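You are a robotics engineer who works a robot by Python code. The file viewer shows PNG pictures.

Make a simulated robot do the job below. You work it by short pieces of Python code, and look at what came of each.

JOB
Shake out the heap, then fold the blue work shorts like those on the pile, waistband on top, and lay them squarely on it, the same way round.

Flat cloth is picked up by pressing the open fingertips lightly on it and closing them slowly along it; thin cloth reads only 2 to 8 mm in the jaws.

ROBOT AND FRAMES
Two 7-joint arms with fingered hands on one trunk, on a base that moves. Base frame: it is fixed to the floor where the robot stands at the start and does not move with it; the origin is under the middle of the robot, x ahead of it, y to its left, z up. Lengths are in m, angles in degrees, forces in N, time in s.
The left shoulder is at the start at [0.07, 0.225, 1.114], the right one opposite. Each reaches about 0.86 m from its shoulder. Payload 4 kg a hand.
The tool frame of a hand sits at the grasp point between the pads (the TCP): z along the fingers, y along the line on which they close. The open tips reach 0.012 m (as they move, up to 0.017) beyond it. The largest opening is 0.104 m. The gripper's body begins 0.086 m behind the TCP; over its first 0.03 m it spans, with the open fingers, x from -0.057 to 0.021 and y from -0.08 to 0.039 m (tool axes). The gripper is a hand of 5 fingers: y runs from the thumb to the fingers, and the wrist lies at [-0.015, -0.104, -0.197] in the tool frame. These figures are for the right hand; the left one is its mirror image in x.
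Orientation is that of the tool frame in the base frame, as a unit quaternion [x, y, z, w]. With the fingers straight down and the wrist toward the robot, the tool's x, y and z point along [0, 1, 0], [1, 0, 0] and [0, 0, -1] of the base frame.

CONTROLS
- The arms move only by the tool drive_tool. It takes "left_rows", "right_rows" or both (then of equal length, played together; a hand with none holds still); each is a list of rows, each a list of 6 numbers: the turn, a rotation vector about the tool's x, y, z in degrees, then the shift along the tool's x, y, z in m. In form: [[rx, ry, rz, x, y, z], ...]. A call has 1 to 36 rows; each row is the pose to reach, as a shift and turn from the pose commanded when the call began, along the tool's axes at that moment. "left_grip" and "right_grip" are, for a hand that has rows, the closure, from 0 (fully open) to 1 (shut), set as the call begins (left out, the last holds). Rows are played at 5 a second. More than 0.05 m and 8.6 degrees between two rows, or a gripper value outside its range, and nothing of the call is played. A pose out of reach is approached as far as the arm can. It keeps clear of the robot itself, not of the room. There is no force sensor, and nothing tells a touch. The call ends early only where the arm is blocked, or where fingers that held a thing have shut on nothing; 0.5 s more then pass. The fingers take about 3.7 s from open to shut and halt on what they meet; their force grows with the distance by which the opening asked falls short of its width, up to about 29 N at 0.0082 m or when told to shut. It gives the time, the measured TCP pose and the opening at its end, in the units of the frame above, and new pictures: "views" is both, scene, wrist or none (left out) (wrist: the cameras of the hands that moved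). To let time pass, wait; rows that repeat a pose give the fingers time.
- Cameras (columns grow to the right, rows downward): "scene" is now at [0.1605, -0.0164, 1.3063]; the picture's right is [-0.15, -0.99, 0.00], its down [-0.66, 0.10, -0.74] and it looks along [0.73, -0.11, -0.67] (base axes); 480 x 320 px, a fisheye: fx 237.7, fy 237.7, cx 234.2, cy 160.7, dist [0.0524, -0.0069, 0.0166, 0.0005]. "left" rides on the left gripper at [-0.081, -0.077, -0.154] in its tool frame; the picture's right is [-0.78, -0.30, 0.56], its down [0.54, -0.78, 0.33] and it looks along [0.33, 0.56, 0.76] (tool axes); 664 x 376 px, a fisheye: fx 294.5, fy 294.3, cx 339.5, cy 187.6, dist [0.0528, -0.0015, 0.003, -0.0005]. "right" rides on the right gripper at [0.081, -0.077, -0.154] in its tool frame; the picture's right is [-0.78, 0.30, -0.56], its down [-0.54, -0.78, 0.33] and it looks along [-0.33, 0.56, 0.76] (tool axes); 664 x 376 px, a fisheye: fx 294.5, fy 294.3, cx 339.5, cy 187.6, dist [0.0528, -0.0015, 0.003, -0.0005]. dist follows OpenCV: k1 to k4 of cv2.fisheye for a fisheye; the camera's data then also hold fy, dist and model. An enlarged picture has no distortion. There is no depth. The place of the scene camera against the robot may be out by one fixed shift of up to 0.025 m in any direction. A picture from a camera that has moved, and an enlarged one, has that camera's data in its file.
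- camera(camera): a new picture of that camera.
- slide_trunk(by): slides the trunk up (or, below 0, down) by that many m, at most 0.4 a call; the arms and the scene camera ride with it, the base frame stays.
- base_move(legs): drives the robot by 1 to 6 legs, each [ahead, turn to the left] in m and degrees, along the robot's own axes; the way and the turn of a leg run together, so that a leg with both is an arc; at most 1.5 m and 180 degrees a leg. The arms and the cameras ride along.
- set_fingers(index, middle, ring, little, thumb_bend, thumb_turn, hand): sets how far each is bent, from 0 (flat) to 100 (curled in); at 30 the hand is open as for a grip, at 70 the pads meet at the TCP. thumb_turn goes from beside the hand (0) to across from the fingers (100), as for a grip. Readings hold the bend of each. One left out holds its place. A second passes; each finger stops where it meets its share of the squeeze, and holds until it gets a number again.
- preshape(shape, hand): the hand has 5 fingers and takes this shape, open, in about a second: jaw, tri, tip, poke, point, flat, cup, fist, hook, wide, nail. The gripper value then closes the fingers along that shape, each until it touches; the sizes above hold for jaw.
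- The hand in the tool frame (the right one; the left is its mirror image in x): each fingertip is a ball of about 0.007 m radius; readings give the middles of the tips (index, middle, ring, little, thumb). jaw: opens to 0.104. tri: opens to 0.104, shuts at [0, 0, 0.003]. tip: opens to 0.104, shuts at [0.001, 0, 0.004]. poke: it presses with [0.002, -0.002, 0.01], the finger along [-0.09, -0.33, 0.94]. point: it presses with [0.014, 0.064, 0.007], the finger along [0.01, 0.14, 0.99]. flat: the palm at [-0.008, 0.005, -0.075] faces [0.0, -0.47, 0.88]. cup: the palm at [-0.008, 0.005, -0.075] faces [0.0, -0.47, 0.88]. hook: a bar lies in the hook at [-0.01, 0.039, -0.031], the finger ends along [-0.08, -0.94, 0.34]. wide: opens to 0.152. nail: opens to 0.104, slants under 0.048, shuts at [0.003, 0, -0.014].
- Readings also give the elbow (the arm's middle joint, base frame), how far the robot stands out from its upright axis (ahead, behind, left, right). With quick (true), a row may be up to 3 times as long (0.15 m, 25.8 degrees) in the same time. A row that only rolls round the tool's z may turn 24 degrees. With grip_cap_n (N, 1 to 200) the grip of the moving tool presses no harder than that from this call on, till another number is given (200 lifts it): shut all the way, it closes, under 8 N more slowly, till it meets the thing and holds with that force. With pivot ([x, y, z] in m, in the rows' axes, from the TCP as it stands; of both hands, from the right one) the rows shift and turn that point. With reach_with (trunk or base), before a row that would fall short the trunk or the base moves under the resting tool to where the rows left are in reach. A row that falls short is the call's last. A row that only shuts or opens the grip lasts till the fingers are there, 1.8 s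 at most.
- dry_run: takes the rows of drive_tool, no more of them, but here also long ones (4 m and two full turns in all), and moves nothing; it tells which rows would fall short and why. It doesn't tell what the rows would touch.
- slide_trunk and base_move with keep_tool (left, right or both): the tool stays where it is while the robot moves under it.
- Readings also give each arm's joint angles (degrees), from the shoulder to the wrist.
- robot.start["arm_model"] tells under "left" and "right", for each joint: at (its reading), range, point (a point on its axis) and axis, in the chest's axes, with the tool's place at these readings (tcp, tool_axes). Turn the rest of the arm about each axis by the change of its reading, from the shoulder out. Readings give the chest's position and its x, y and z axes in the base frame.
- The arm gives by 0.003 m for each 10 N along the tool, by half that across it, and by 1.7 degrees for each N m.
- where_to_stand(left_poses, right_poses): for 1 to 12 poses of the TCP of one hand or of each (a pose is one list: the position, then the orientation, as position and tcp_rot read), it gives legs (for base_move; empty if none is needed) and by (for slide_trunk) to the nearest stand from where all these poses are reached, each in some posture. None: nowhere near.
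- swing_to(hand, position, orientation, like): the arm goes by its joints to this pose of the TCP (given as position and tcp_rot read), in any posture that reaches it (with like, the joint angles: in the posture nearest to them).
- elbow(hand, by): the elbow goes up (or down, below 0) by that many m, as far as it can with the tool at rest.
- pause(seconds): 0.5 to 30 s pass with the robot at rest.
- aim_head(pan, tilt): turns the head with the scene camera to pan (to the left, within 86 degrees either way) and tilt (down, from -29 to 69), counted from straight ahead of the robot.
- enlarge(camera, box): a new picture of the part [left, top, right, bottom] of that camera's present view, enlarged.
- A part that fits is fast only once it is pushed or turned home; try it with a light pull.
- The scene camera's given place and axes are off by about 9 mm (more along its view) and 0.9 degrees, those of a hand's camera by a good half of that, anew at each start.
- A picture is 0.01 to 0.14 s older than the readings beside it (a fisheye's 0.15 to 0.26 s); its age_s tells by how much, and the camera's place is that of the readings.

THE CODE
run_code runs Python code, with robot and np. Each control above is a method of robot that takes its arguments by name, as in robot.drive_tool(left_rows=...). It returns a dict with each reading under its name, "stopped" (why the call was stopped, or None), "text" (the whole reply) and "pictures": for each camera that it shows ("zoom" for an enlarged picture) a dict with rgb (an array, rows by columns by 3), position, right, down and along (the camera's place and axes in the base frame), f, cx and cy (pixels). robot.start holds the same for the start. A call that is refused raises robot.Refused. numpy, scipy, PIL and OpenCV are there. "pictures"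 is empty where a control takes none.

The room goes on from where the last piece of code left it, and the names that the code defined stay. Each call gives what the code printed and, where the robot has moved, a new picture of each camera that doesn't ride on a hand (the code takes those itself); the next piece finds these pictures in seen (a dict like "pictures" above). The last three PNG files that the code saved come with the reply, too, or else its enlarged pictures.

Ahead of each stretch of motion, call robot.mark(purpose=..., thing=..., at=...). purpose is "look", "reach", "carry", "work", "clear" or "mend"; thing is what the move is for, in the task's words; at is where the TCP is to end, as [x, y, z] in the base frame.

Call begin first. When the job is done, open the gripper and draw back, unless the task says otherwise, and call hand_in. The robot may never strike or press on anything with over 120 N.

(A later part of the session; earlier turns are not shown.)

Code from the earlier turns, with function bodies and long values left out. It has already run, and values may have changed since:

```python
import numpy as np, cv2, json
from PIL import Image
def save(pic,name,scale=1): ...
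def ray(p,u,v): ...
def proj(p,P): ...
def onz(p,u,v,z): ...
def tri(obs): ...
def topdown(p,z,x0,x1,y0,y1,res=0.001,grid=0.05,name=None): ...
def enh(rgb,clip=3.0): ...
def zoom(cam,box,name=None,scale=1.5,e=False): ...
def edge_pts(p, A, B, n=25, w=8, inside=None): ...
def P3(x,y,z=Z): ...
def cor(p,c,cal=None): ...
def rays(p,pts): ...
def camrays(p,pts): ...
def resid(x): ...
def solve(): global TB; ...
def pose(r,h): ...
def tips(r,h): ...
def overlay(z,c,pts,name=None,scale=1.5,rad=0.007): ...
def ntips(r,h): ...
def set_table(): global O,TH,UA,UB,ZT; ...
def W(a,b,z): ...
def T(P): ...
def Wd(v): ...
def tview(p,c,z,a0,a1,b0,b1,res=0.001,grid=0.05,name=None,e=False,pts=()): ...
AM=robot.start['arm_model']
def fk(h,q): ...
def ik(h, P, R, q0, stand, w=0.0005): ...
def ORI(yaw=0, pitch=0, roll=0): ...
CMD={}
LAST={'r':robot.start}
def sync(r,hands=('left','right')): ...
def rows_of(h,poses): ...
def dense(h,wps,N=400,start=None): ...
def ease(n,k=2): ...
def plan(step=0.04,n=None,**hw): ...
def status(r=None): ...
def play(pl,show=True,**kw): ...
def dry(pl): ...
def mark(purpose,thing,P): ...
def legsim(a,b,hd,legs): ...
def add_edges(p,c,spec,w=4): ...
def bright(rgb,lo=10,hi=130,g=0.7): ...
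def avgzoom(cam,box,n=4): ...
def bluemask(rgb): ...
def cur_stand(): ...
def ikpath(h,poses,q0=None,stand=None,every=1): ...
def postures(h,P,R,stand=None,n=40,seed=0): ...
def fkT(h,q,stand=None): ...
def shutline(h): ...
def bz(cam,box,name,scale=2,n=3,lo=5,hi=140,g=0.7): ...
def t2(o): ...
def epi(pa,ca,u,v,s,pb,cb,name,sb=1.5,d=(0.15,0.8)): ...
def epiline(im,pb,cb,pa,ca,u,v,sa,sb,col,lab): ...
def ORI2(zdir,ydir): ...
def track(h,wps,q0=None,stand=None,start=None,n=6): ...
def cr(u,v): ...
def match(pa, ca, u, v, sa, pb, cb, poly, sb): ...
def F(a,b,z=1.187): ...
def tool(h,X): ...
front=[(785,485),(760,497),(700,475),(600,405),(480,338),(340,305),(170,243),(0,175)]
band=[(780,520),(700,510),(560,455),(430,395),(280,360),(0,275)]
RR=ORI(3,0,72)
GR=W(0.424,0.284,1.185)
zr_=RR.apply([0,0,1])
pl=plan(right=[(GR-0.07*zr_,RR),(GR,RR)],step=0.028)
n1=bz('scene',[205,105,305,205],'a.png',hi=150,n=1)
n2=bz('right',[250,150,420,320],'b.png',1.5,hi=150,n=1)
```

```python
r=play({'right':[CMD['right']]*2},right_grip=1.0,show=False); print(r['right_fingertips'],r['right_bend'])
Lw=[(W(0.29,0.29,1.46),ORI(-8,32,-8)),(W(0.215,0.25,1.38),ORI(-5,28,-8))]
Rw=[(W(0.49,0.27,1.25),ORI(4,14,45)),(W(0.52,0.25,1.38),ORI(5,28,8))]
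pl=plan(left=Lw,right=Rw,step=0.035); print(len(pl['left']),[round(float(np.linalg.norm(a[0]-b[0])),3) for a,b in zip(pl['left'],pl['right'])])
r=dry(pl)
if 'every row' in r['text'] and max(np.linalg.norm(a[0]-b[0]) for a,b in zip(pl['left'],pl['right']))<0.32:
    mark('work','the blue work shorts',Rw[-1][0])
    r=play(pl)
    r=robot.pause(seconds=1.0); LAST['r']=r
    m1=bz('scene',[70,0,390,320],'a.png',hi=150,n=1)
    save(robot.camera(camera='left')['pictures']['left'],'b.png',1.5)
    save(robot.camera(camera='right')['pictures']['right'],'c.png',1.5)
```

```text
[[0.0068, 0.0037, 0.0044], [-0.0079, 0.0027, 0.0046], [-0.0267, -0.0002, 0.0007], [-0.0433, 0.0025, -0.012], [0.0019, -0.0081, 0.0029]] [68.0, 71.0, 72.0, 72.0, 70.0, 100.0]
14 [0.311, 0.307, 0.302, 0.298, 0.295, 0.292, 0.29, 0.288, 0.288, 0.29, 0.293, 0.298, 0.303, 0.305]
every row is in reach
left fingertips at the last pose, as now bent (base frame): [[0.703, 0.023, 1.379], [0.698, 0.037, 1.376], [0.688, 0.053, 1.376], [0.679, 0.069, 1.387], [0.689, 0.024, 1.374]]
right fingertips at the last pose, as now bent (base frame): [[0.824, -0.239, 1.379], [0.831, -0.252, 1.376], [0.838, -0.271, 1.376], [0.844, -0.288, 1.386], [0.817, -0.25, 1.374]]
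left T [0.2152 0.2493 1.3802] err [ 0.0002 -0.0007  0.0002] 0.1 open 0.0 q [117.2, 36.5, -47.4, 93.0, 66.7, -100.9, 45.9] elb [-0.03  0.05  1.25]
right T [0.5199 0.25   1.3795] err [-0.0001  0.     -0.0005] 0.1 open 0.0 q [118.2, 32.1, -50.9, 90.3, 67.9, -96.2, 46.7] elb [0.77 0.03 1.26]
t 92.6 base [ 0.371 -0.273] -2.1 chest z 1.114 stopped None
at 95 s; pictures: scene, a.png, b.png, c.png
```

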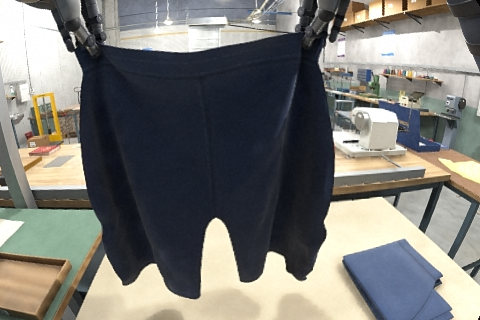

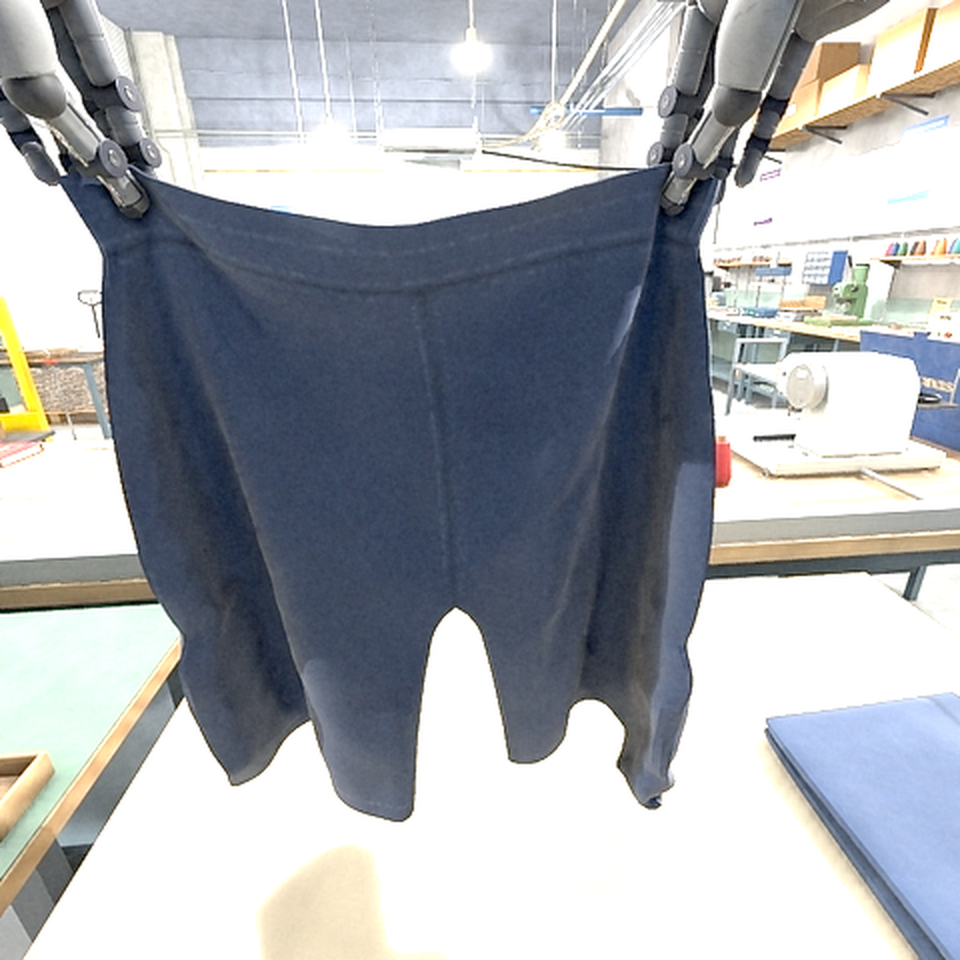

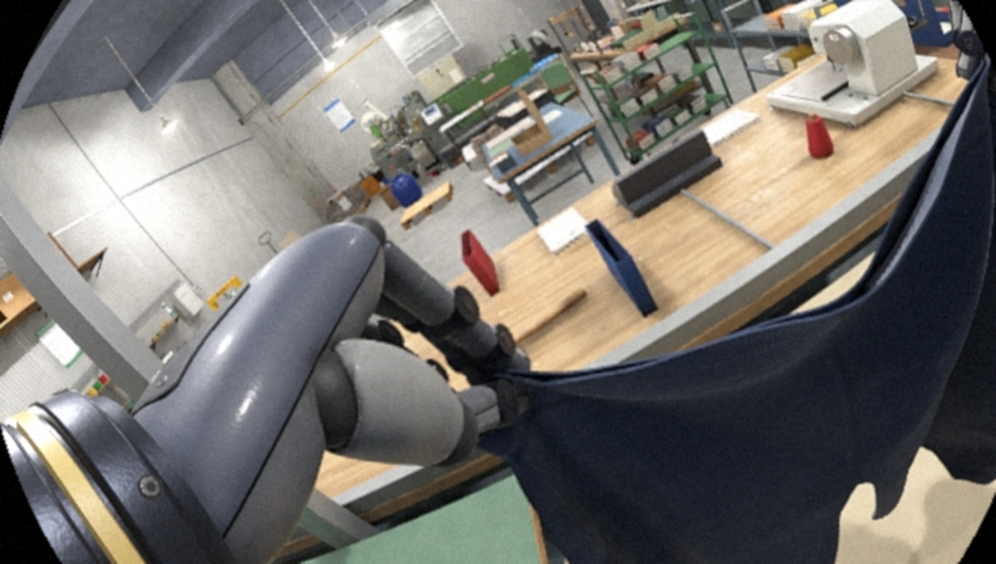

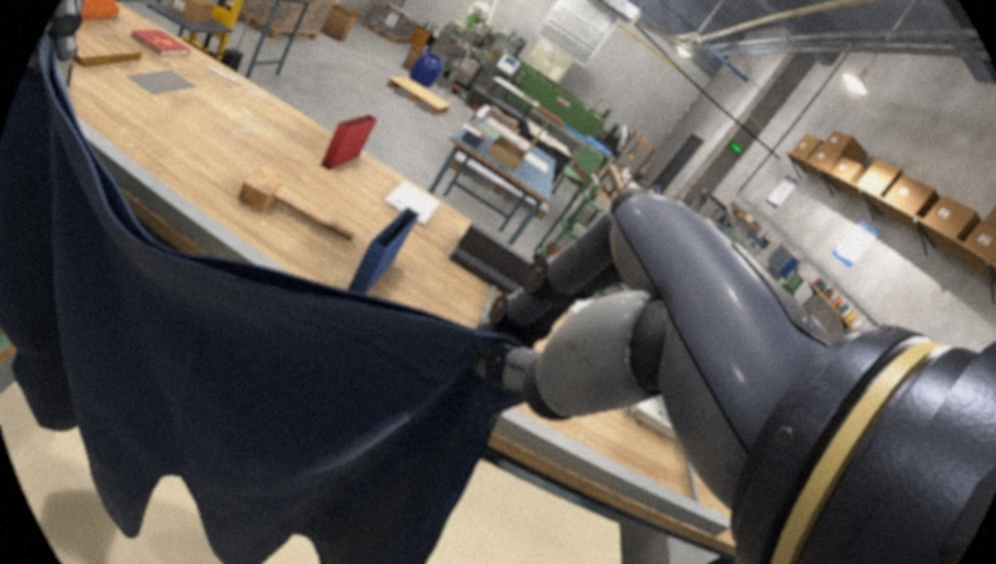

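```python
z=bz('scene',[275,235,335,295],'b.png',hi=120,n=2)
HW=0.1625; AC=0.37
def both(b,z,pit=28,hw=None,ac=None,yaw=5,rol=8):
    hw=hw or HW; ac=ac or AC
    return (W(ac-hw,b,z),ORI(-yaw,pit,-rol)),(W(ac+hw,b,z),ORI(yaw,pit,rol))
seq=[(0.25,1.40),(0.25,1.45),(0.27,1.35),(0.23,1.46),(0.27,1.35),(0.23,1.46),(0.26,1.35),(0.25,1.39),(0.25,1.39)]
ps=[both(b,z) for b,z in seq]; pl={'left':[p[0] for p in ps],'right':[p[1] for p in ps]}
r=robot.dry_run(left_rows=rows_of('left',pl['left']),right_rows=rows_of('right',pl['right'])); print(r['text'][:200])
if 'every row' in r['text']:
    mark('work','the blue work shorts',pl['right'][-1][0])
    r=play(pl,quick=True)
    r=robot.pause(seconds=1.5); LAST['r']=r
    m1=bz('scene',[70,0,390,320],'a.png',hi=150,n=1)
    z=bz('scene',[275,235,335,295],'c.png',hi=120,n=1)
```

```text
every row is in reach
left fingertips at the last pose, as now bent (base frame): [[0.7, 0.03, 1.389], [0.694, 0.044, 1.386], [0.685, 0.06, 1.386], [0.676, 0.075, 1.397], [0.686, 0.031, 1.384]]
right 
left T [0.2074 0.2526 1.3886] err [-0.0001  0.0026 -0.0014] 0.2 open 0.0 q [118.5, 36.3, -47.2, 90.6, 67.0, -101.2, 44.1] elb [-0.02  0.05  1.26]
right T [0.5318 0.2531 1.3885] err [-0.0007  0.0031 -0.0015] 0.1 open 0.0 q [119.5, 32.7, -50.9, 87.9, 68.9, -96.2, 44.4] elb [0.77 0.02 1.26]
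t 101.1 base [ 0.371 -0.273] -2.1 chest z 1.113 stopped None
at 103 s; pictures: scene, b.png, a.png, c.png
```

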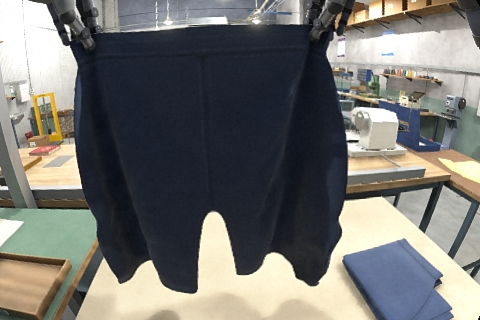

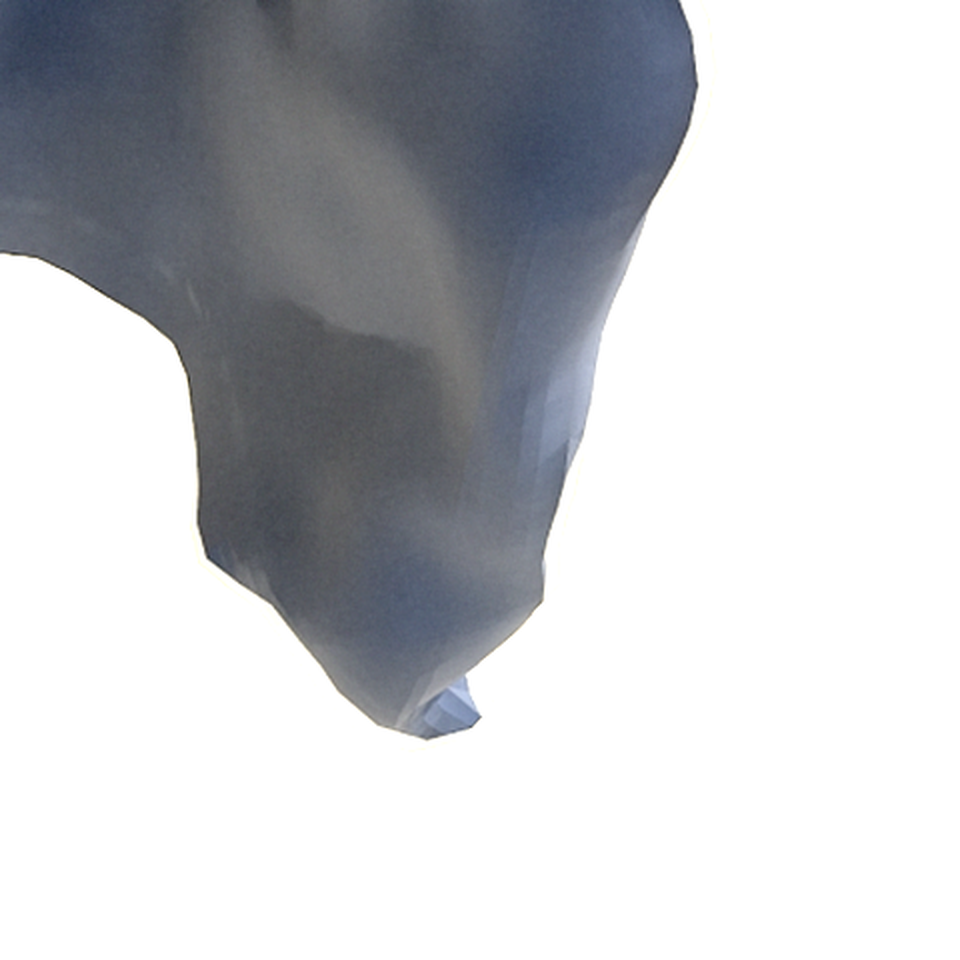

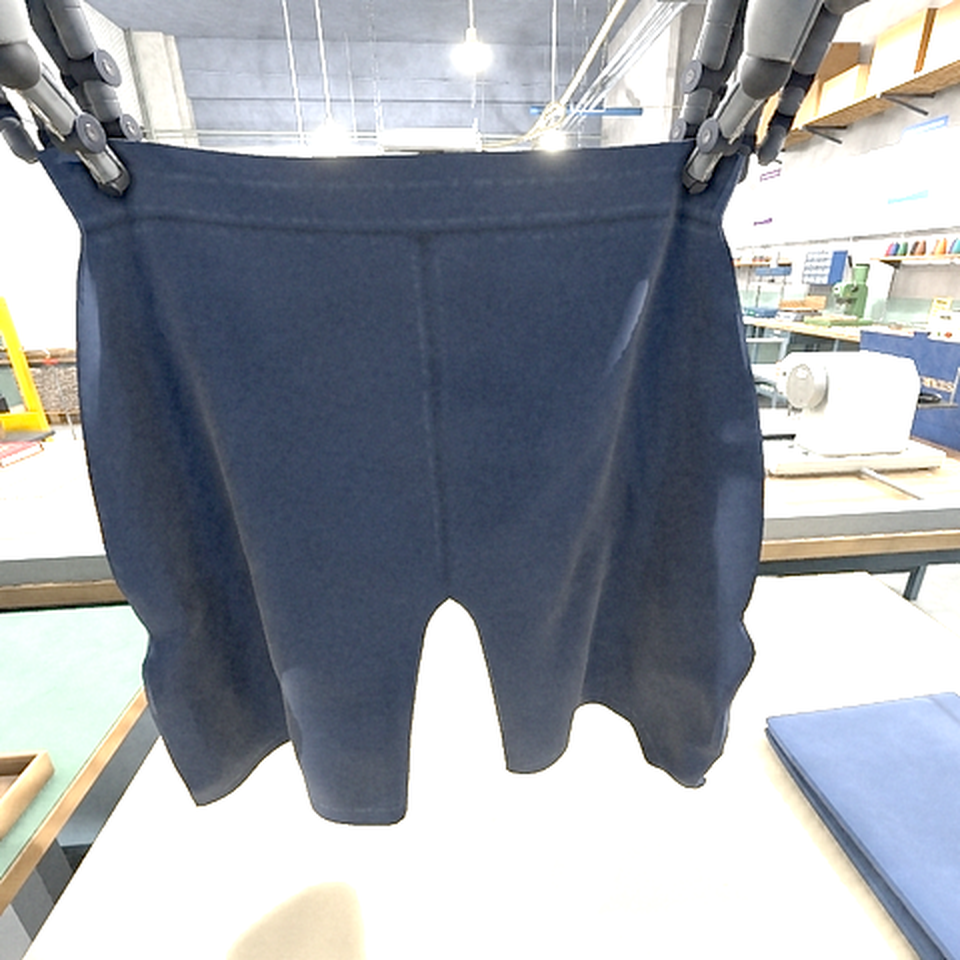

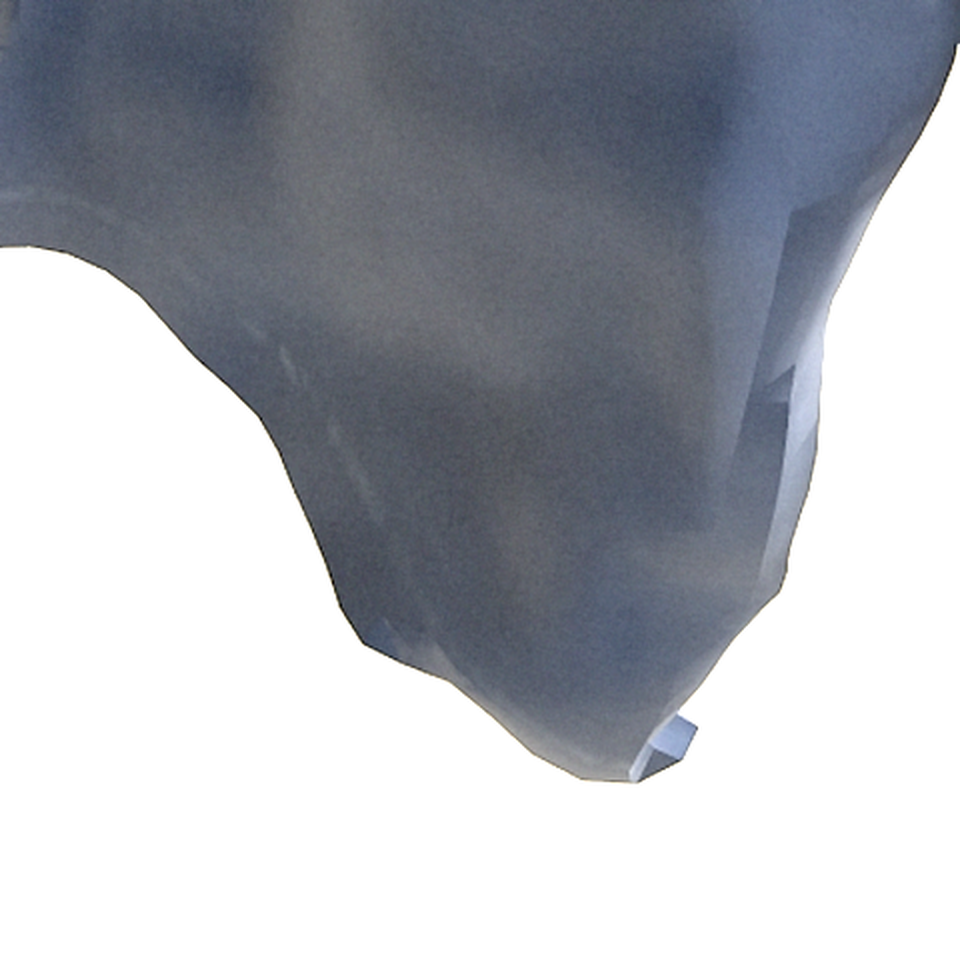

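```python
def best_posture(h,P,R,stand,zel=1.0):
    like=np.array([65,34,-70,110,30,-67,50.]); q,e,er,el=ik(h,P,R,like,stand); return q
def simpath(h,poses,stand,q0=None,verbose=False):
    q=best_posture(h,*poses[0],stand) if q0 is None else q0; rg=np.array(AM[h]['range']); out=[]
    for P,R in poses:
        q,e,er,el=ik(h,P,R,q,stand); out.append((e,min((q-rg[:,0]).min(),(rg[:,1]-q).min()),el,q,T(P+R.apply([0.015 if h=='left' else -0.015,-0.104,-0.197]))))
        if verbose: print(h,T(P).round(2),q.round(),round(e,3),el.round(2),out[-1][4].round(2))
    return out
def foldpaths(n=7,bw=0.49,bh=0.07,ac=0.37):
    Lp=[];Rp=[]
    for t in np.linspace(0,1,n):
        c,s=np.cos(np.pi*t),np.sin(np.pi*t)
        Lp.append((W(ac-0.165*c,bw,0.815+0.14*s),ORI(-75,0+25*t,-10)))
        Rp.append((W(ac-0.27*c,bh,0.815+0.22*s),ORI(75,5-20*t,5)))
    return Lp,Rp
Lp,Rp=foldpaths()
for stand in [(0.37,-0.25,0,1.114),(0.37,-0.25,-12,1.114),(0.42,-0.25,-12,1.114),(0.37,-0.27,-15,1.18)]:
    print(stand)
    for h,p in (('left',Lp),('right',Rp)):
        o=simpath(h,p,stand,verbose=stand==(0.37,-0.25,-12,1.114)); print(h,'err',[round(x[0],3) for x in o],'margin',[round(x[1]) for x in o])
```

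```text
(0.37, -0.25, 0, 1.114)
left err [np.float64(0.027), np.float64(0.022), np.float64(0.019), np.float64(0.019), np.float64(0.024), np.float64(0.032), np.float64(0.043)] margin [5, 5, 5, 5, 5, 5, 5]
right err [np.float64(0.0), np.float64(0.0), np.float64(0.0), np.float64(0.0), np.float64(0.0), np.float64(0.0), np.float64(0.0)] margin [15, 16, 28, 16, 9, 8, 12]
(0.37, -0.25, -12, 1.114)
left [0.2  0.49 0.82] [ 77.  20. -34.   7.  76. -84. -80.] 0.007 [0.13 0.19 1.06] [0.09 0.51 1.01]
left [0.23 0.49 0.88] [ 83.  20. -32.   7.  77. -89. -76.] 0.002 [0.13 0.19 1.09] [0.1  0.51 1.07]
left [0.29 0.49 0.94] [ 82.  18. -30.  18.  79. -90. -66.] 0.0 [0.14 0.19 1.09] [0.15 0.5  1.11]
left [0.37 0.49 0.96] [ 82.  12. -29.  20.  80. -85. -61.] 0.0 [0.17 0.19 1.09] [0.22 0.5  1.12]
left [0.45 0.49 0.94] [ 85.   2. -29.   7.  82. -75. -67.] 0.002 [0.23 0.19 1.1 ] [0.29 0.5  1.09]
left [0.51 0.49 0.88] [ 79.  -2. -30.   7.  87. -65. -71.] 0.008 [0.25 0.18 1.07] [0.34 0.49 1.03]
left [0.53 0.49 0.82] [ 72.  -3. -29.   7.  92. -58. -80.] 0.017 [0.26 0.17 1.03] [0.35 0.49 0.94]
left err [np.float64(0.007), np.float64(0.002), np.float64(0.0), np.float64(0.0), np.float64(0.002), np.float64(0.008), np.float64(0.017)] margin [5, 5, 16, 18, 5, 5, 5]
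right [0.1  0.07 0.82] [ 58. -20. -87.  86.  52. -59.  18.] 0.0 [0.53 0.05 0.95] [0.22 0.07 1.  ]
right [0.14 0.07 0.92] [ 69. -19. -76.  94.  62. -73.  21.] 0.0 [0.54 0.08 1.01] [0.25 0.07 1.12]
right [0.23 0.07 1.01] [ 77.  -8. -64. 107.  75. -86.  23.] 0.0 [0.61 0.1  1.05] [0.34 0.08 1.2 ]
right [0.37 0.07 1.03] [ 77.   9. -52. 119.  89. -95.  19.] 0.0 [0.71 0.08 1.05] [0.46 0.08 1.24]
right [0.5  0.07 1.01] [  68.   31.  -43.  126.   97. -100.    5.] 0.0 [0.81 0.01 1.02] [0.59 0.08 1.21]
right [0.6  0.07 0.92] [ 53.  49. -41. 127.  94. -96. -16.] 0.0 [ 0.88 -0.09  0.99] [0.67 0.08 1.14]
right [0.64 0.07 0.82] [ 40.  55. -47. 123.  82. -86. -29.] 0.0 [ 0.89 -0.15  0.97] [0.7  0.09 1.03]
right err [np.float64(0.0), np.float64(0.0), np.float64(0.0), np.float64(0.0), np.float64(0.0), np.float64(0.0), np.float64(0.0)] margin [3, 4, 15, 20, 15, 17, 21]
(0.42, -0.25, -12, 1.114)
left err [np.float64(0.011), np.float64(0.005), np.float64(0.0), np.float64(0.0), np.float64(0.0), np.float64(0.003), np.float64(0.011)] margin [5, 5, 5, 21, 18, 5, 5]
right err [np.float64(0.022), np.float64(0.012), np.float64(0.0), np.float64(0.0), np.float64(0.0), np.float64(0.0), np.float64(0.0)] margin [2, 2, 13, 30, 19, 16, 19]
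(0.37, -0.27, -15, 1.18)
left err [np.float64(0.018), np.float64(0.01), np.float64(0.005), np.float64(0.003), np.float64(0.008), np.float64(0.018), np.float64(0.032)] margin [5, 5, 5, 5, 5, 5, 5]
right err [np.float64(0.003), np.float64(0.0), np.float64(0.0), np.float64(0.0), np.float64(0.0), np.float64(0.0), np.float64(0.0)] margin [2, 3, 15, 27, 22, 24, 32]
at 103 s; pictures: none, as the robot has not moved
```

```python
mark('work','the blue work shorts',W(0.52,-0.03,1.39))
r=robot.base_move(legs=[[-0.28,0]]); sync(r); status(r)
r=robot.aim_head(pan=0,tilt=48); LAST['r']=r
seq=[(-0.085,1.355,26),(-0.095,1.24,20),(-0.075,1.09,14),(0.03,0.97,12),(0.16,0.90,12)]
ps=[both(b,z,p) for b,z,p in seq]
pl=plan(left=[p[0] for p in ps],right=[p[1] for p in ps],step=0.04); print(len(pl['left'])); dry(pl)
ikpath('left',pl['left'],every=4); ikpath('right',pl['right'],every=4)
m1=bz('scene',[70,0,390,320],'a.png',hi=200,n=1)
```

```text
left T [ 0.1995 -0.0311  1.3911] err [0. 0. 0.] 0.0 open 0.0 q [118.5, 36.3, -47.2, 90.5, 67.0, -101.2, 44.0] elb [-0.03 -0.23  1.26]
right T [ 0.5242 -0.0333  1.3907] err [0. 0. 0.] 0.0 open 0.0 q [119.5, 32.7, -50.9, 87.9, 68.9, -96.2, 44.4] elb [ 0.76 -0.26  1.26]
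t 105.7 base [ 0.363 -0.554] -2.4 chest z 1.1131 stopped None
19
every row is in reach
left fingertips at the last pose, as now bent (base frame): [[0.62, -0.008, 0.896], [0.613, 0.006, 0.893], [0.604, 0.022, 0.894], [0.597, 0.038, 0.906], [0.605, -0.008, 0.894]]
right fingertips at the last pose, as now bent (base frame): [[0.749, -0.287, 0.896], [0.755, -0.301, 0.894], [0.762, -0.32, 0.894], [0.771, -0.336, 0.905], [0.74, -0.299, 0.895]]
left 0 [ 0.2  -0.04  1.39] [ 119.   37.  -47.   93.   68. -103.   46.] 0.0 0.0 [-0.04 -0.23  1.26]
left 4 [ 0.21 -0.09  1.27] [ 108.   45.  -44.  117.   75. -106.   61.] 0.0 0.0 [-0.08 -0.24  1.2 ]
left 8 [ 0.21 -0.08  1.12] [ 89.  55. -49. 132.  68. -96.  68.] 0.0 0.0 [-0.11 -0.26  1.12]
left 12 [ 0.21 -0.    1.  ] [ 72.  55. -59. 124.  50. -78.  63.] 0.0 0.0 [-0.11 -0.27  1.06]
left 16 [0.21 0.12 0.91] [ 68.  44. -65.  95.  45. -61.  51.] 0.0 0.0 [-0.07 -0.23  1.03]
left 18 [0.21 0.16 0.9 ] [ 69.  39. -65.  85.  45. -57.  47.] 0.0 0.0 [-0.04 -0.21  1.02]
right 0 [ 0.53 -0.04  1.39] [120.  34. -50.  91.  70. -98.  46.] 0.0 0.0 [ 0.77 -0.26  1.26]
right 4 [ 0.53 -0.09  1.27] [ 109.   45.  -48.  115.   76. -100.   59.] 0.0 0.0 [ 0.82 -0.28  1.2 ]
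right 8 [ 0.53 -0.08  1.12] [ 91.  53. -54. 129.  69. -90.  65.] 0.0 0.0 [ 0.85 -0.29  1.13]
right 12 [ 0.53 -0.    1.  ] [ 76.  51. -64. 120.  52. -74.  60.] 0.0 0.0 [ 0.84 -0.29  1.07]
right 16 [0.53 0.12 0.91] [ 72.  39. -69.  90.  47. -58.  48.] 0.0 0.0 [ 0.79 -0.24  1.04]
right 18 [0.53 0.16 0.9 ] [ 72.  34. -69.  80.  49. -54.  43.] 0.0 0.0 [ 0.77 -0.23  1.03]
at 108 s; pictures: scene, a.png
```

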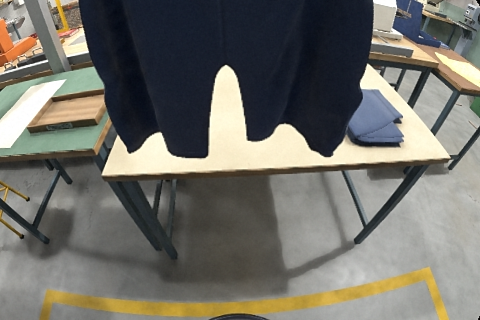

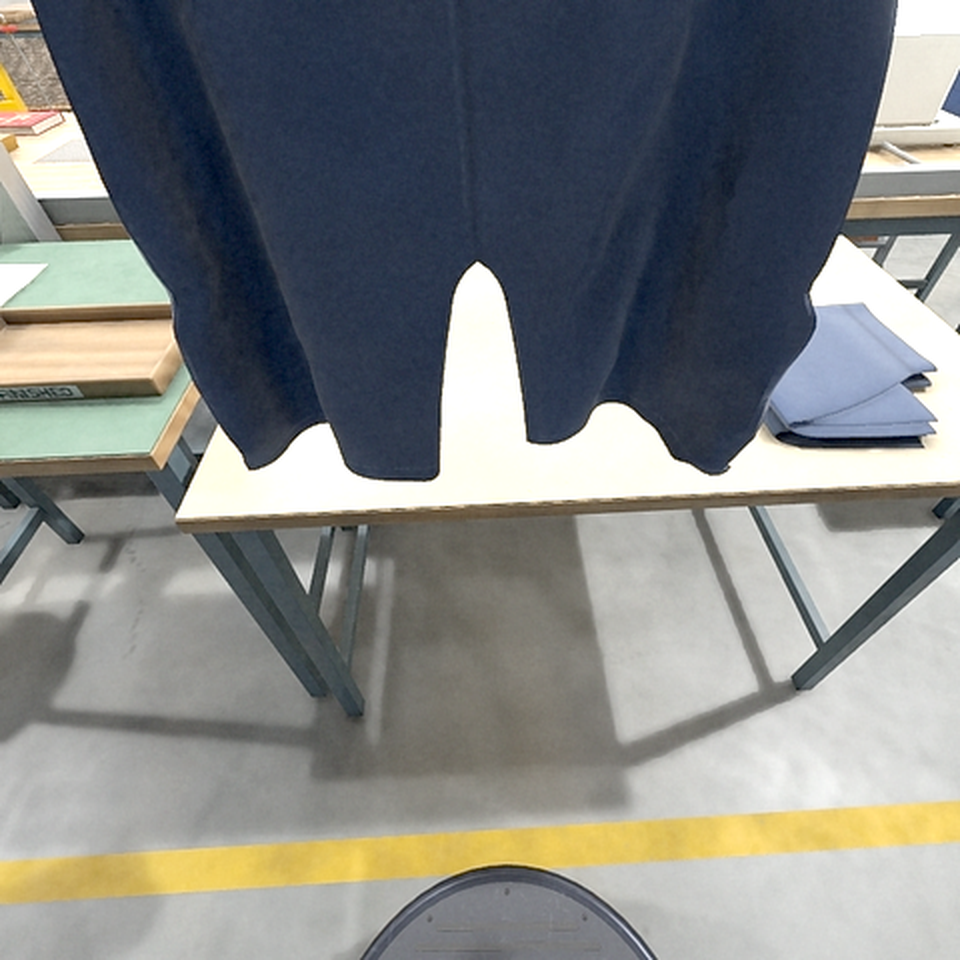

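```python
AC=0.36
ps=[both(b,z,p) for b,z,p in seq]
pl=plan(left=[p[0] for p in ps],right=[p[1] for p in ps],step=0.04)
mark('work','the blue work shorts',ps[-1][1][0])
r=play(pl)
m1=bz('scene',[110,60,370,290],'a.png',hi=200,n=1)
```

```text
left T [0.1983 0.1606 0.8983] err [ 0.0008  0.0006 -0.0017] 0.3 open 0.0 q [72.0, 41.5, -70.7, 85.1, 48.2, -53.6, 48.2] elb [-0.05 -0.22  1.04]
right T [0.522  0.1613 0.8987] err [-0.0005  0.0013 -0.0013] 0.3 open 0.0 q [71.3, 32.2, -68.0, 79.1, 47.4, -54.2, 43.4] elb [ 0.76 -0.23  1.03]
t 112.1 base [ 0.363 -0.554] -2.4 chest z 1.1138 stopped None
at 112 s; pictures: scene, a.png
```

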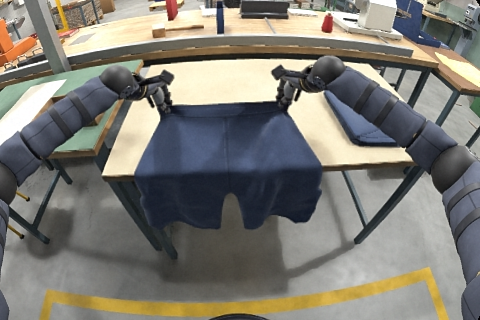

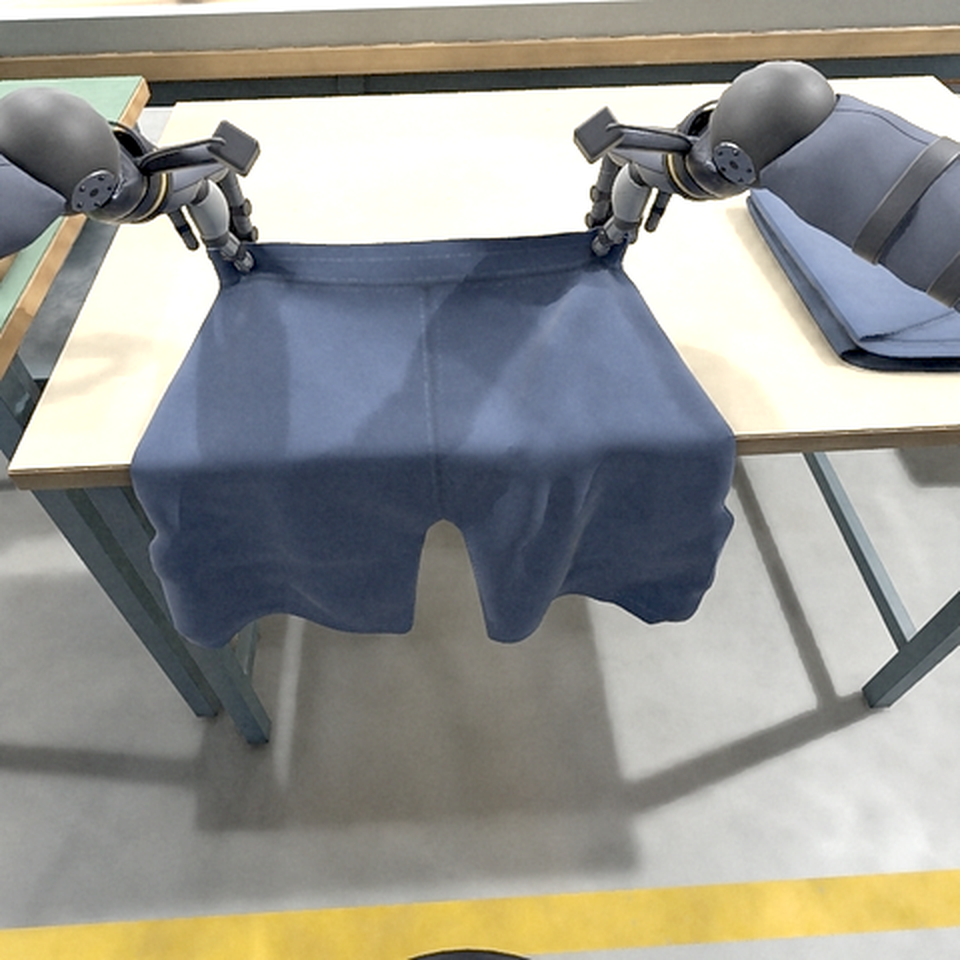

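```python
mark('work','the blue work shorts',W(0.535,0.465,0.9))
r=robot.base_move(legs=[[0.315,0]]); sync(r); status(r)
S3=robot.camera(camera='scene')['pictures']['scene']
m1=bz('scene',[70,60,400,320],'a.png',hi=200,n=1)
tview(m1,'S',0.805,0.0,0.8,-0.1,0.6,res=0.0008,name='b.png');
```

```text
left T [0.2109 0.4739 0.8981] err [0. 0. 0.] 0.0 open 0.0 q [72.0, 41.5, -70.7, 85.2, 48.0, -53.6, 48.4] elb [-0.04  0.1   1.04]
right T [0.5345 0.4752 0.8983] err [0. 0. 0.] 0.0 open 0.0 q [71.2, 32.3, -68.0, 79.3, 47.2, -54.2, 43.5] elb [0.77 0.09 1.03]
t 114.7 base [ 0.377 -0.243] -2.4 chest z 1.1138 stopped None
at 115 s; pictures: scene, a.png, b.png
```

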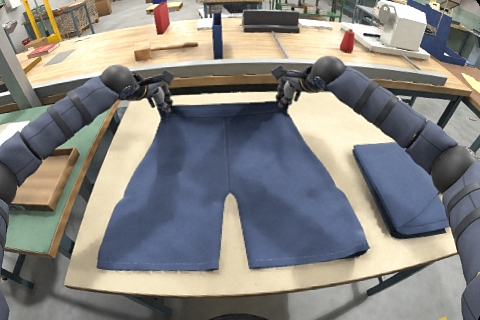

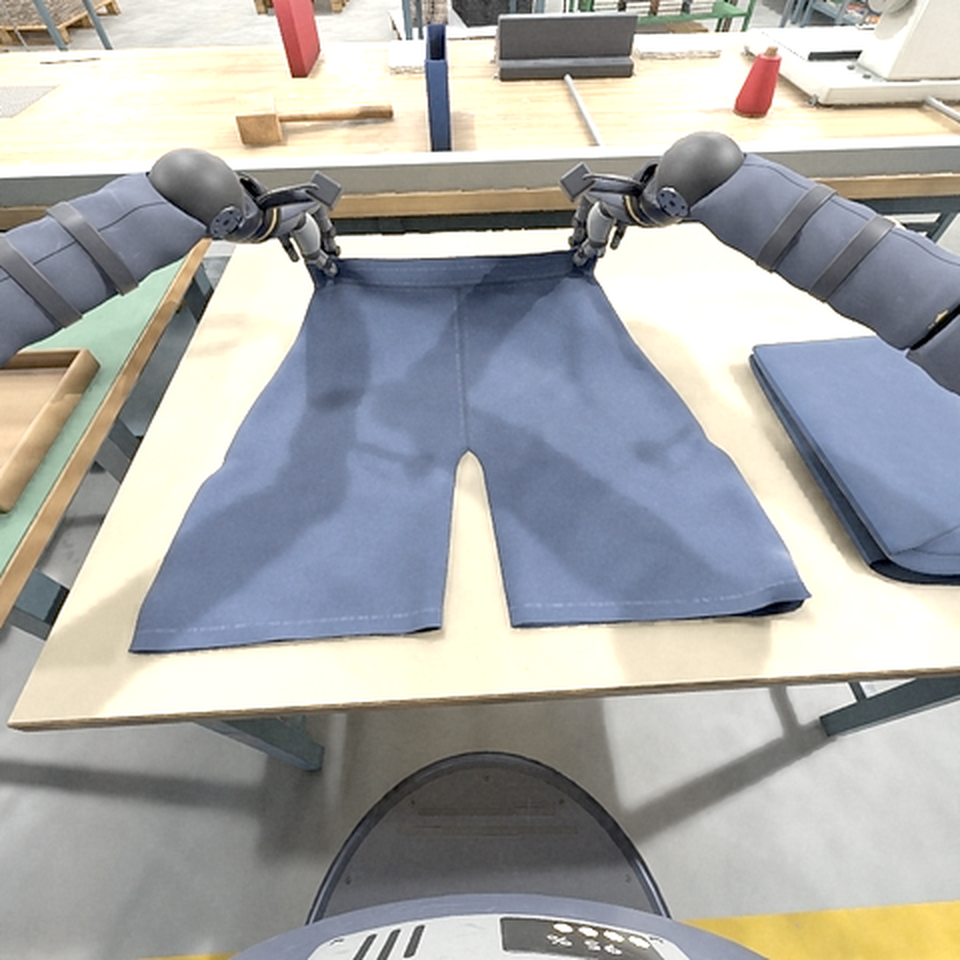

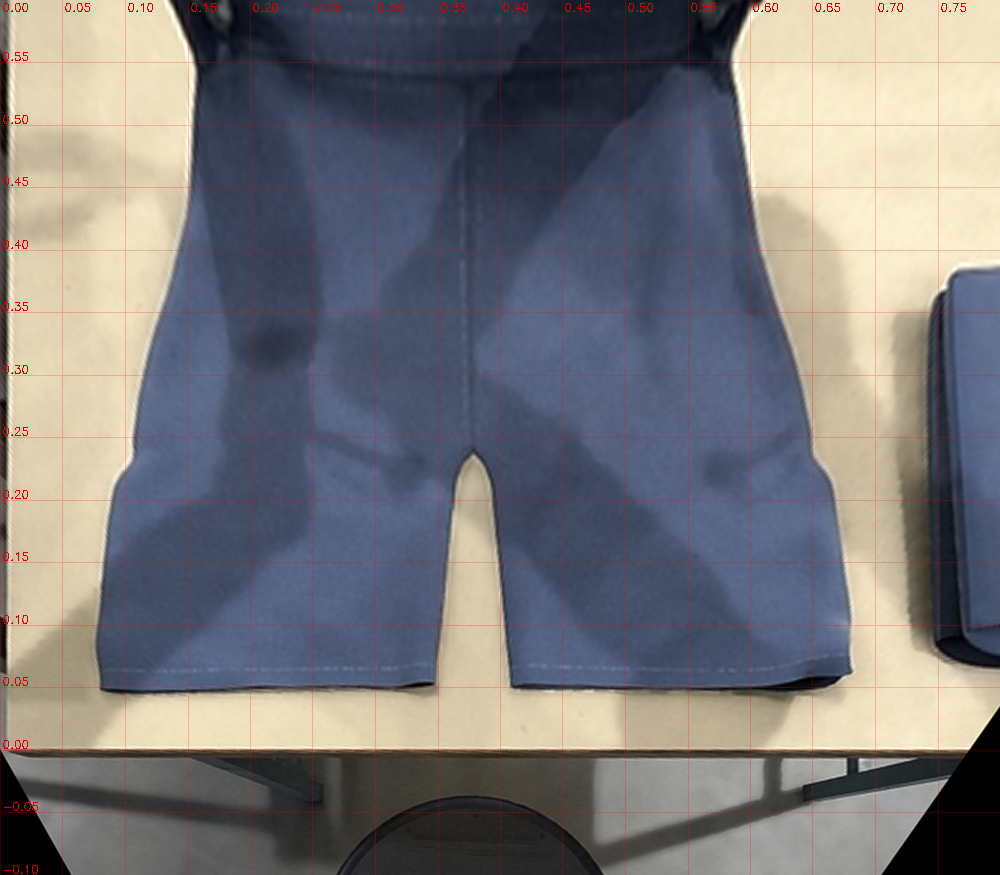

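```python
AC=0.3727
ps=[both(0.484,0.86,0,yaw=3,rol=4),both(0.492,0.826,-10,yaw=2,rol=2)]
pl=plan(left=[p[0] for p in ps],right=[p[1] for p in ps],step=0.025); r=dry(pl)
mark('work','the blue work shorts',ps[-1][1][0])
r=play(pl)
mark('clear','the blue work shorts',W(0.535,0.49,0.9))
r=play({h:[CMD[h]] for h in ('left','right')},left_grip=0.5,right_grip=0.5,show=False)
ps=[both(0.50,0.86,-6,yaw=2,rol=2),both(0.49,0.91,0,yaw=8,rol=2)]
r=play(plan(left=[p[0] for p in ps],right=[p[1] for p in ps],step=0.03))
m1=bz('scene',[70,60,400,320],'a.png',hi=200,n=1)
tview(m1,'S',0.805,0.0,0.8,-0.05,0.6,res=0.0008,name='b.png');
Lc=robot.camera(camera='left')['pictures']['left']; save(Lc,'c.png',1.5)
```

```text
every row is in reach
left fingertips at the last pose, as now bent (base frame): [[0.919, 0.129, 0.821], [0.912, 0.142, 0.82], [0.902, 0.158, 0.824], [0.9, 0.175, 0.837], [0.905, 0.128, 0.825]]
right fingertips at the last pose, as now bent (base frame): [[1.049, -0.153, 0.821], [1.054, -0.167, 0.821], [1.061, -0.186, 0.824], [1.072, -0.199, 0.836], [1.041, -0.164, 0.825]]
left T [0.2104 0.4916 0.8263] err [ 0.0002 -0.0004  0.0003] 0.2 open 0.0 q [75.5, 24.0, -73.3, 53.2, 61.3, -65.7, 30.9] elb [0.05 0.14 1.04]
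right T [0.5356 0.4924 0.826 ] err [0.0004 0.0004 0.    ] 0.3 open 0.0 q [75.8, 13.2, -70.2, 43.0, 59.1, -65.1, 25.8] elb [0.67 0.13 1.04]
t 117.4 base [ 0.377 -0.243] -2.4 chest z 1.1138 stopped None
left T [0.2101 0.4898 0.9103] err [-0.0001 -0.0002  0.0003] 0.1 open 0.0522 q [79.7, 32.1, -72.1, 68.7, 60.3, -65.1, 32.0] elb [0.01 0.13 1.07]
right T [0.5358 0.4895 0.9096] err [ 0.0006 -0.0005 -0.0004] 0.1 open 0.0514 q [79.5, 22.6, -69.9, 61.4, 58.9, -65.1, 28.1] elb [0.73 0.12 1.06]
t 119.9 base [ 0.377 -0.243] -2.4 chest z 1.1134 stopped None
at 120 s; pictures: scene, a.png, b.png, c.png
```

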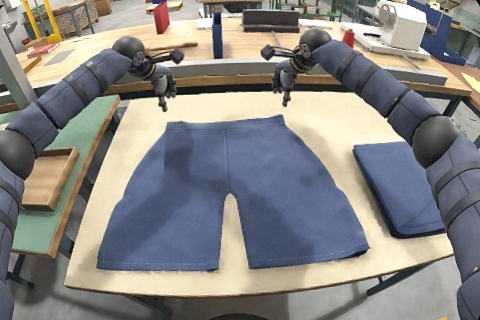

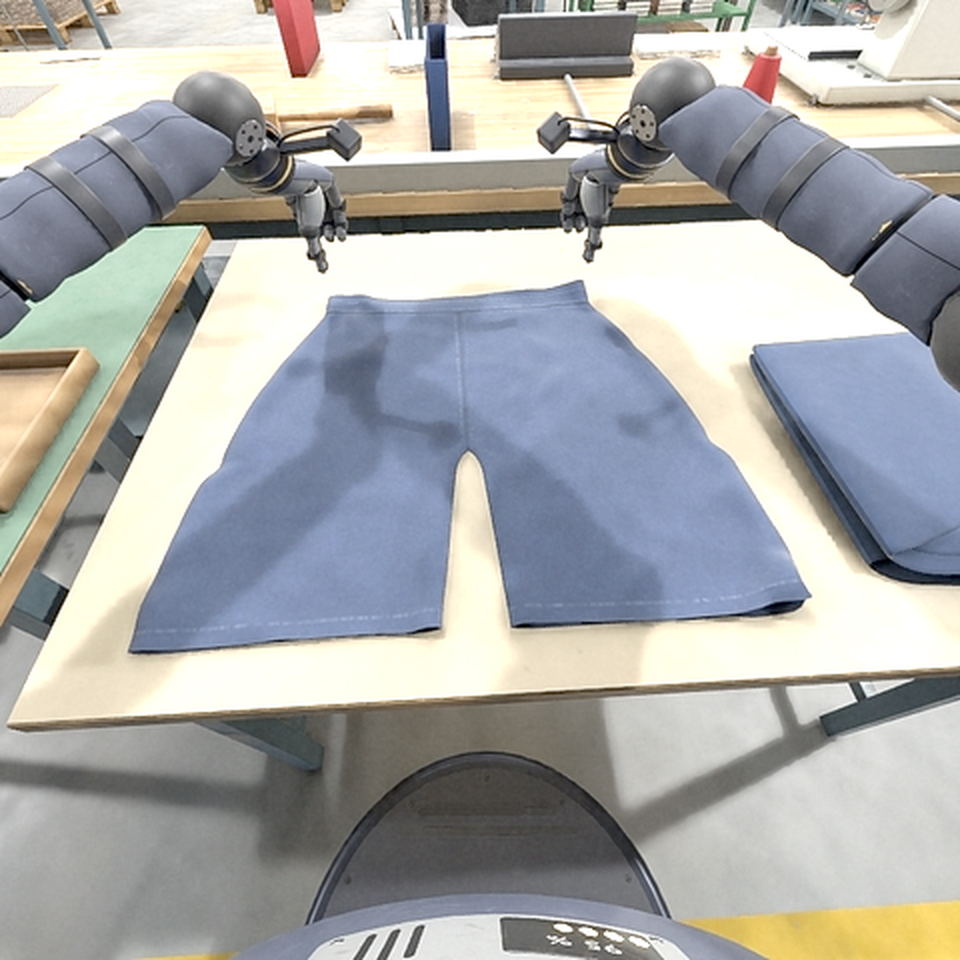

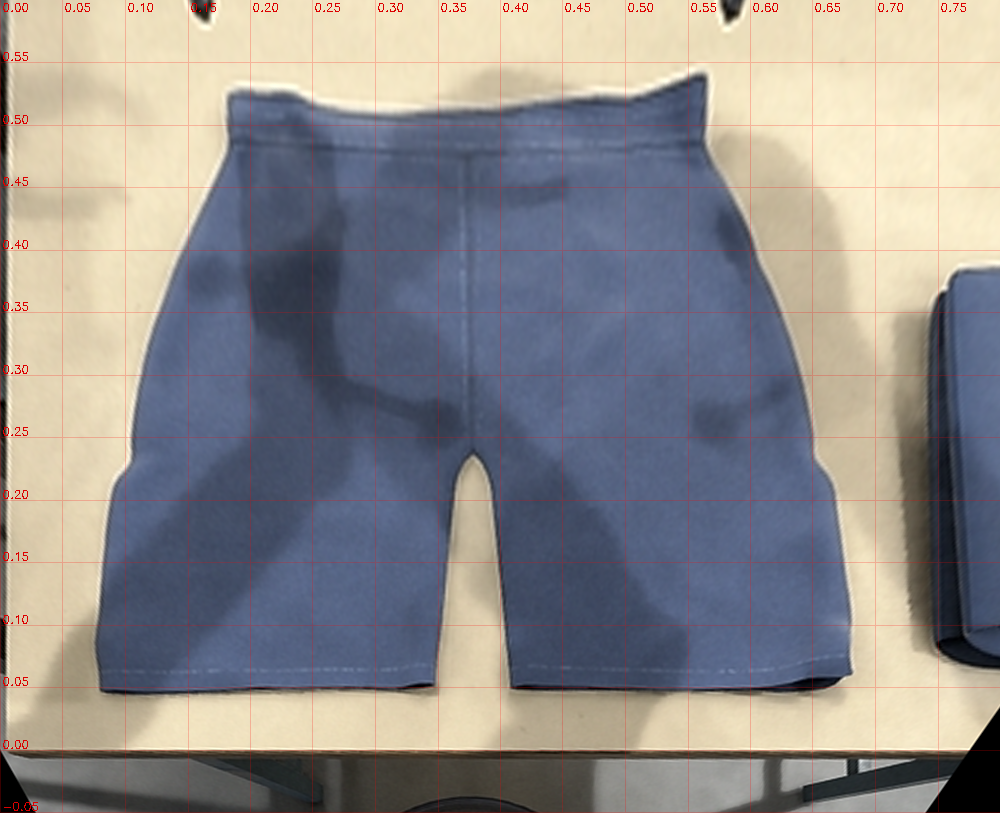

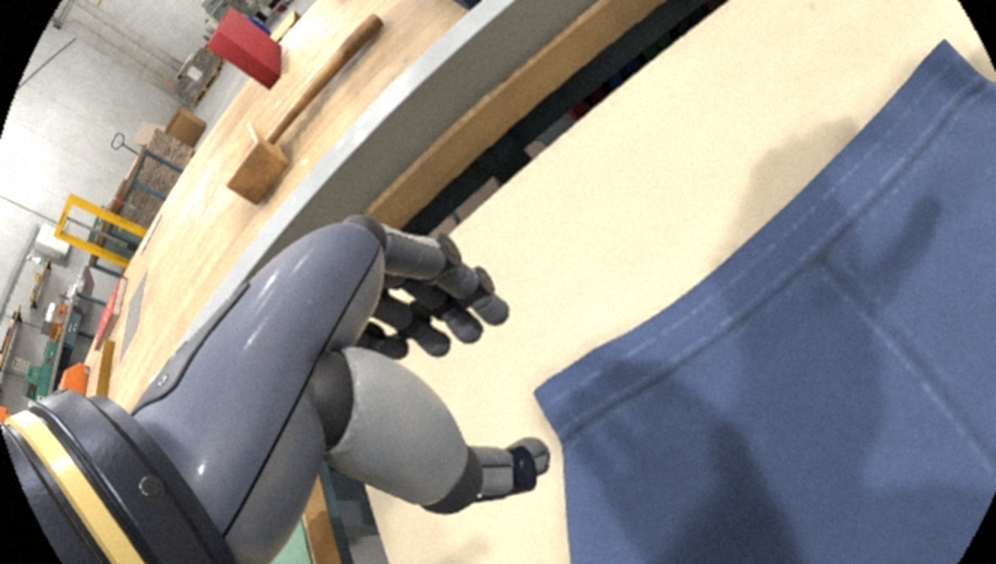

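```python
Rc_=robot.camera(camera='right')['pictures']['right']; Sc=robot.camera(camera='scene')['pictures']['scene']
fl=zoom('left',[330,200,480,350]); fr=zoom('right',[180,200,330,350]); fs=zoom('scene',[150,100,300,150]); fs2=zoom('scene',[85,225,150,285]); fs3=zoom('scene',[320,215,380,275])
ims=[tview(fl,'L',0.806,0.13,0.30,0.40,0.57,res=0.0004,grid=0.02),tview(fs,'S',0.806,0.13,0.30,0.40,0.57,res=0.0004,grid=0.02),tview(fs2,'S',0.806,0.03,0.20,0.0,0.17,res=0.0004,grid=0.02),
     tview(fr,'R',0.806,0.45,0.62,0.40,0.57,res=0.0004,grid=0.02),tview(fs,'S',0.806,0.45,0.62,0.40,0.57,res=0.0004,grid=0.02),tview(fs3,'S',0.806,0.55,0.72,0.0,0.17,res=0.0004,grid=0.02)]
ims=[i[:424,:424] for i in ims]
Image.fromarray(np.vstack([np.hstack(ims[:3]),np.hstack(ims[3:])])).save('a.png')
q=cor(m1,'S'); print('chest ray',[T(onz(q,240,447,z)).round(3) for z in (1.2,1.1,0.8)])
for yaw in (60,80):
    dry({'right':[(W(0.4,0.2,0.95),ORI(yaw/2)),(W(0.15,0.09,0.88),ORI(yaw)),(W(0.085,0.08,0.812),ORI(yaw))]})
```

```text
chest ray [array([ 0.377, -0.092,  1.2  ]), array([ 0.376, -0.098,  1.1  ]), array([ 0.373, -0.114,  0.8  ])]
every row is in reach
right fingertips at the last pose, as now bent (base frame): [[0.484, 0.108, 0.808], [0.5, 0.106, 0.808], [0.517, 0.105, 0.812], [0.532, 0.105, 0.824], [0.483, 0.04, 0.809]]
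every row is in reach
right fingertips at the last pose, as now bent (base frame): [[0.472, 0.105, 0.808], [0.489, 0.109, 0.808], [0.505, 0.113, 0.812], [0.519, 0.119, 0.824], [0.495, 0.041, 0.809]]
at 120 s; pictures: scene, a.png
```

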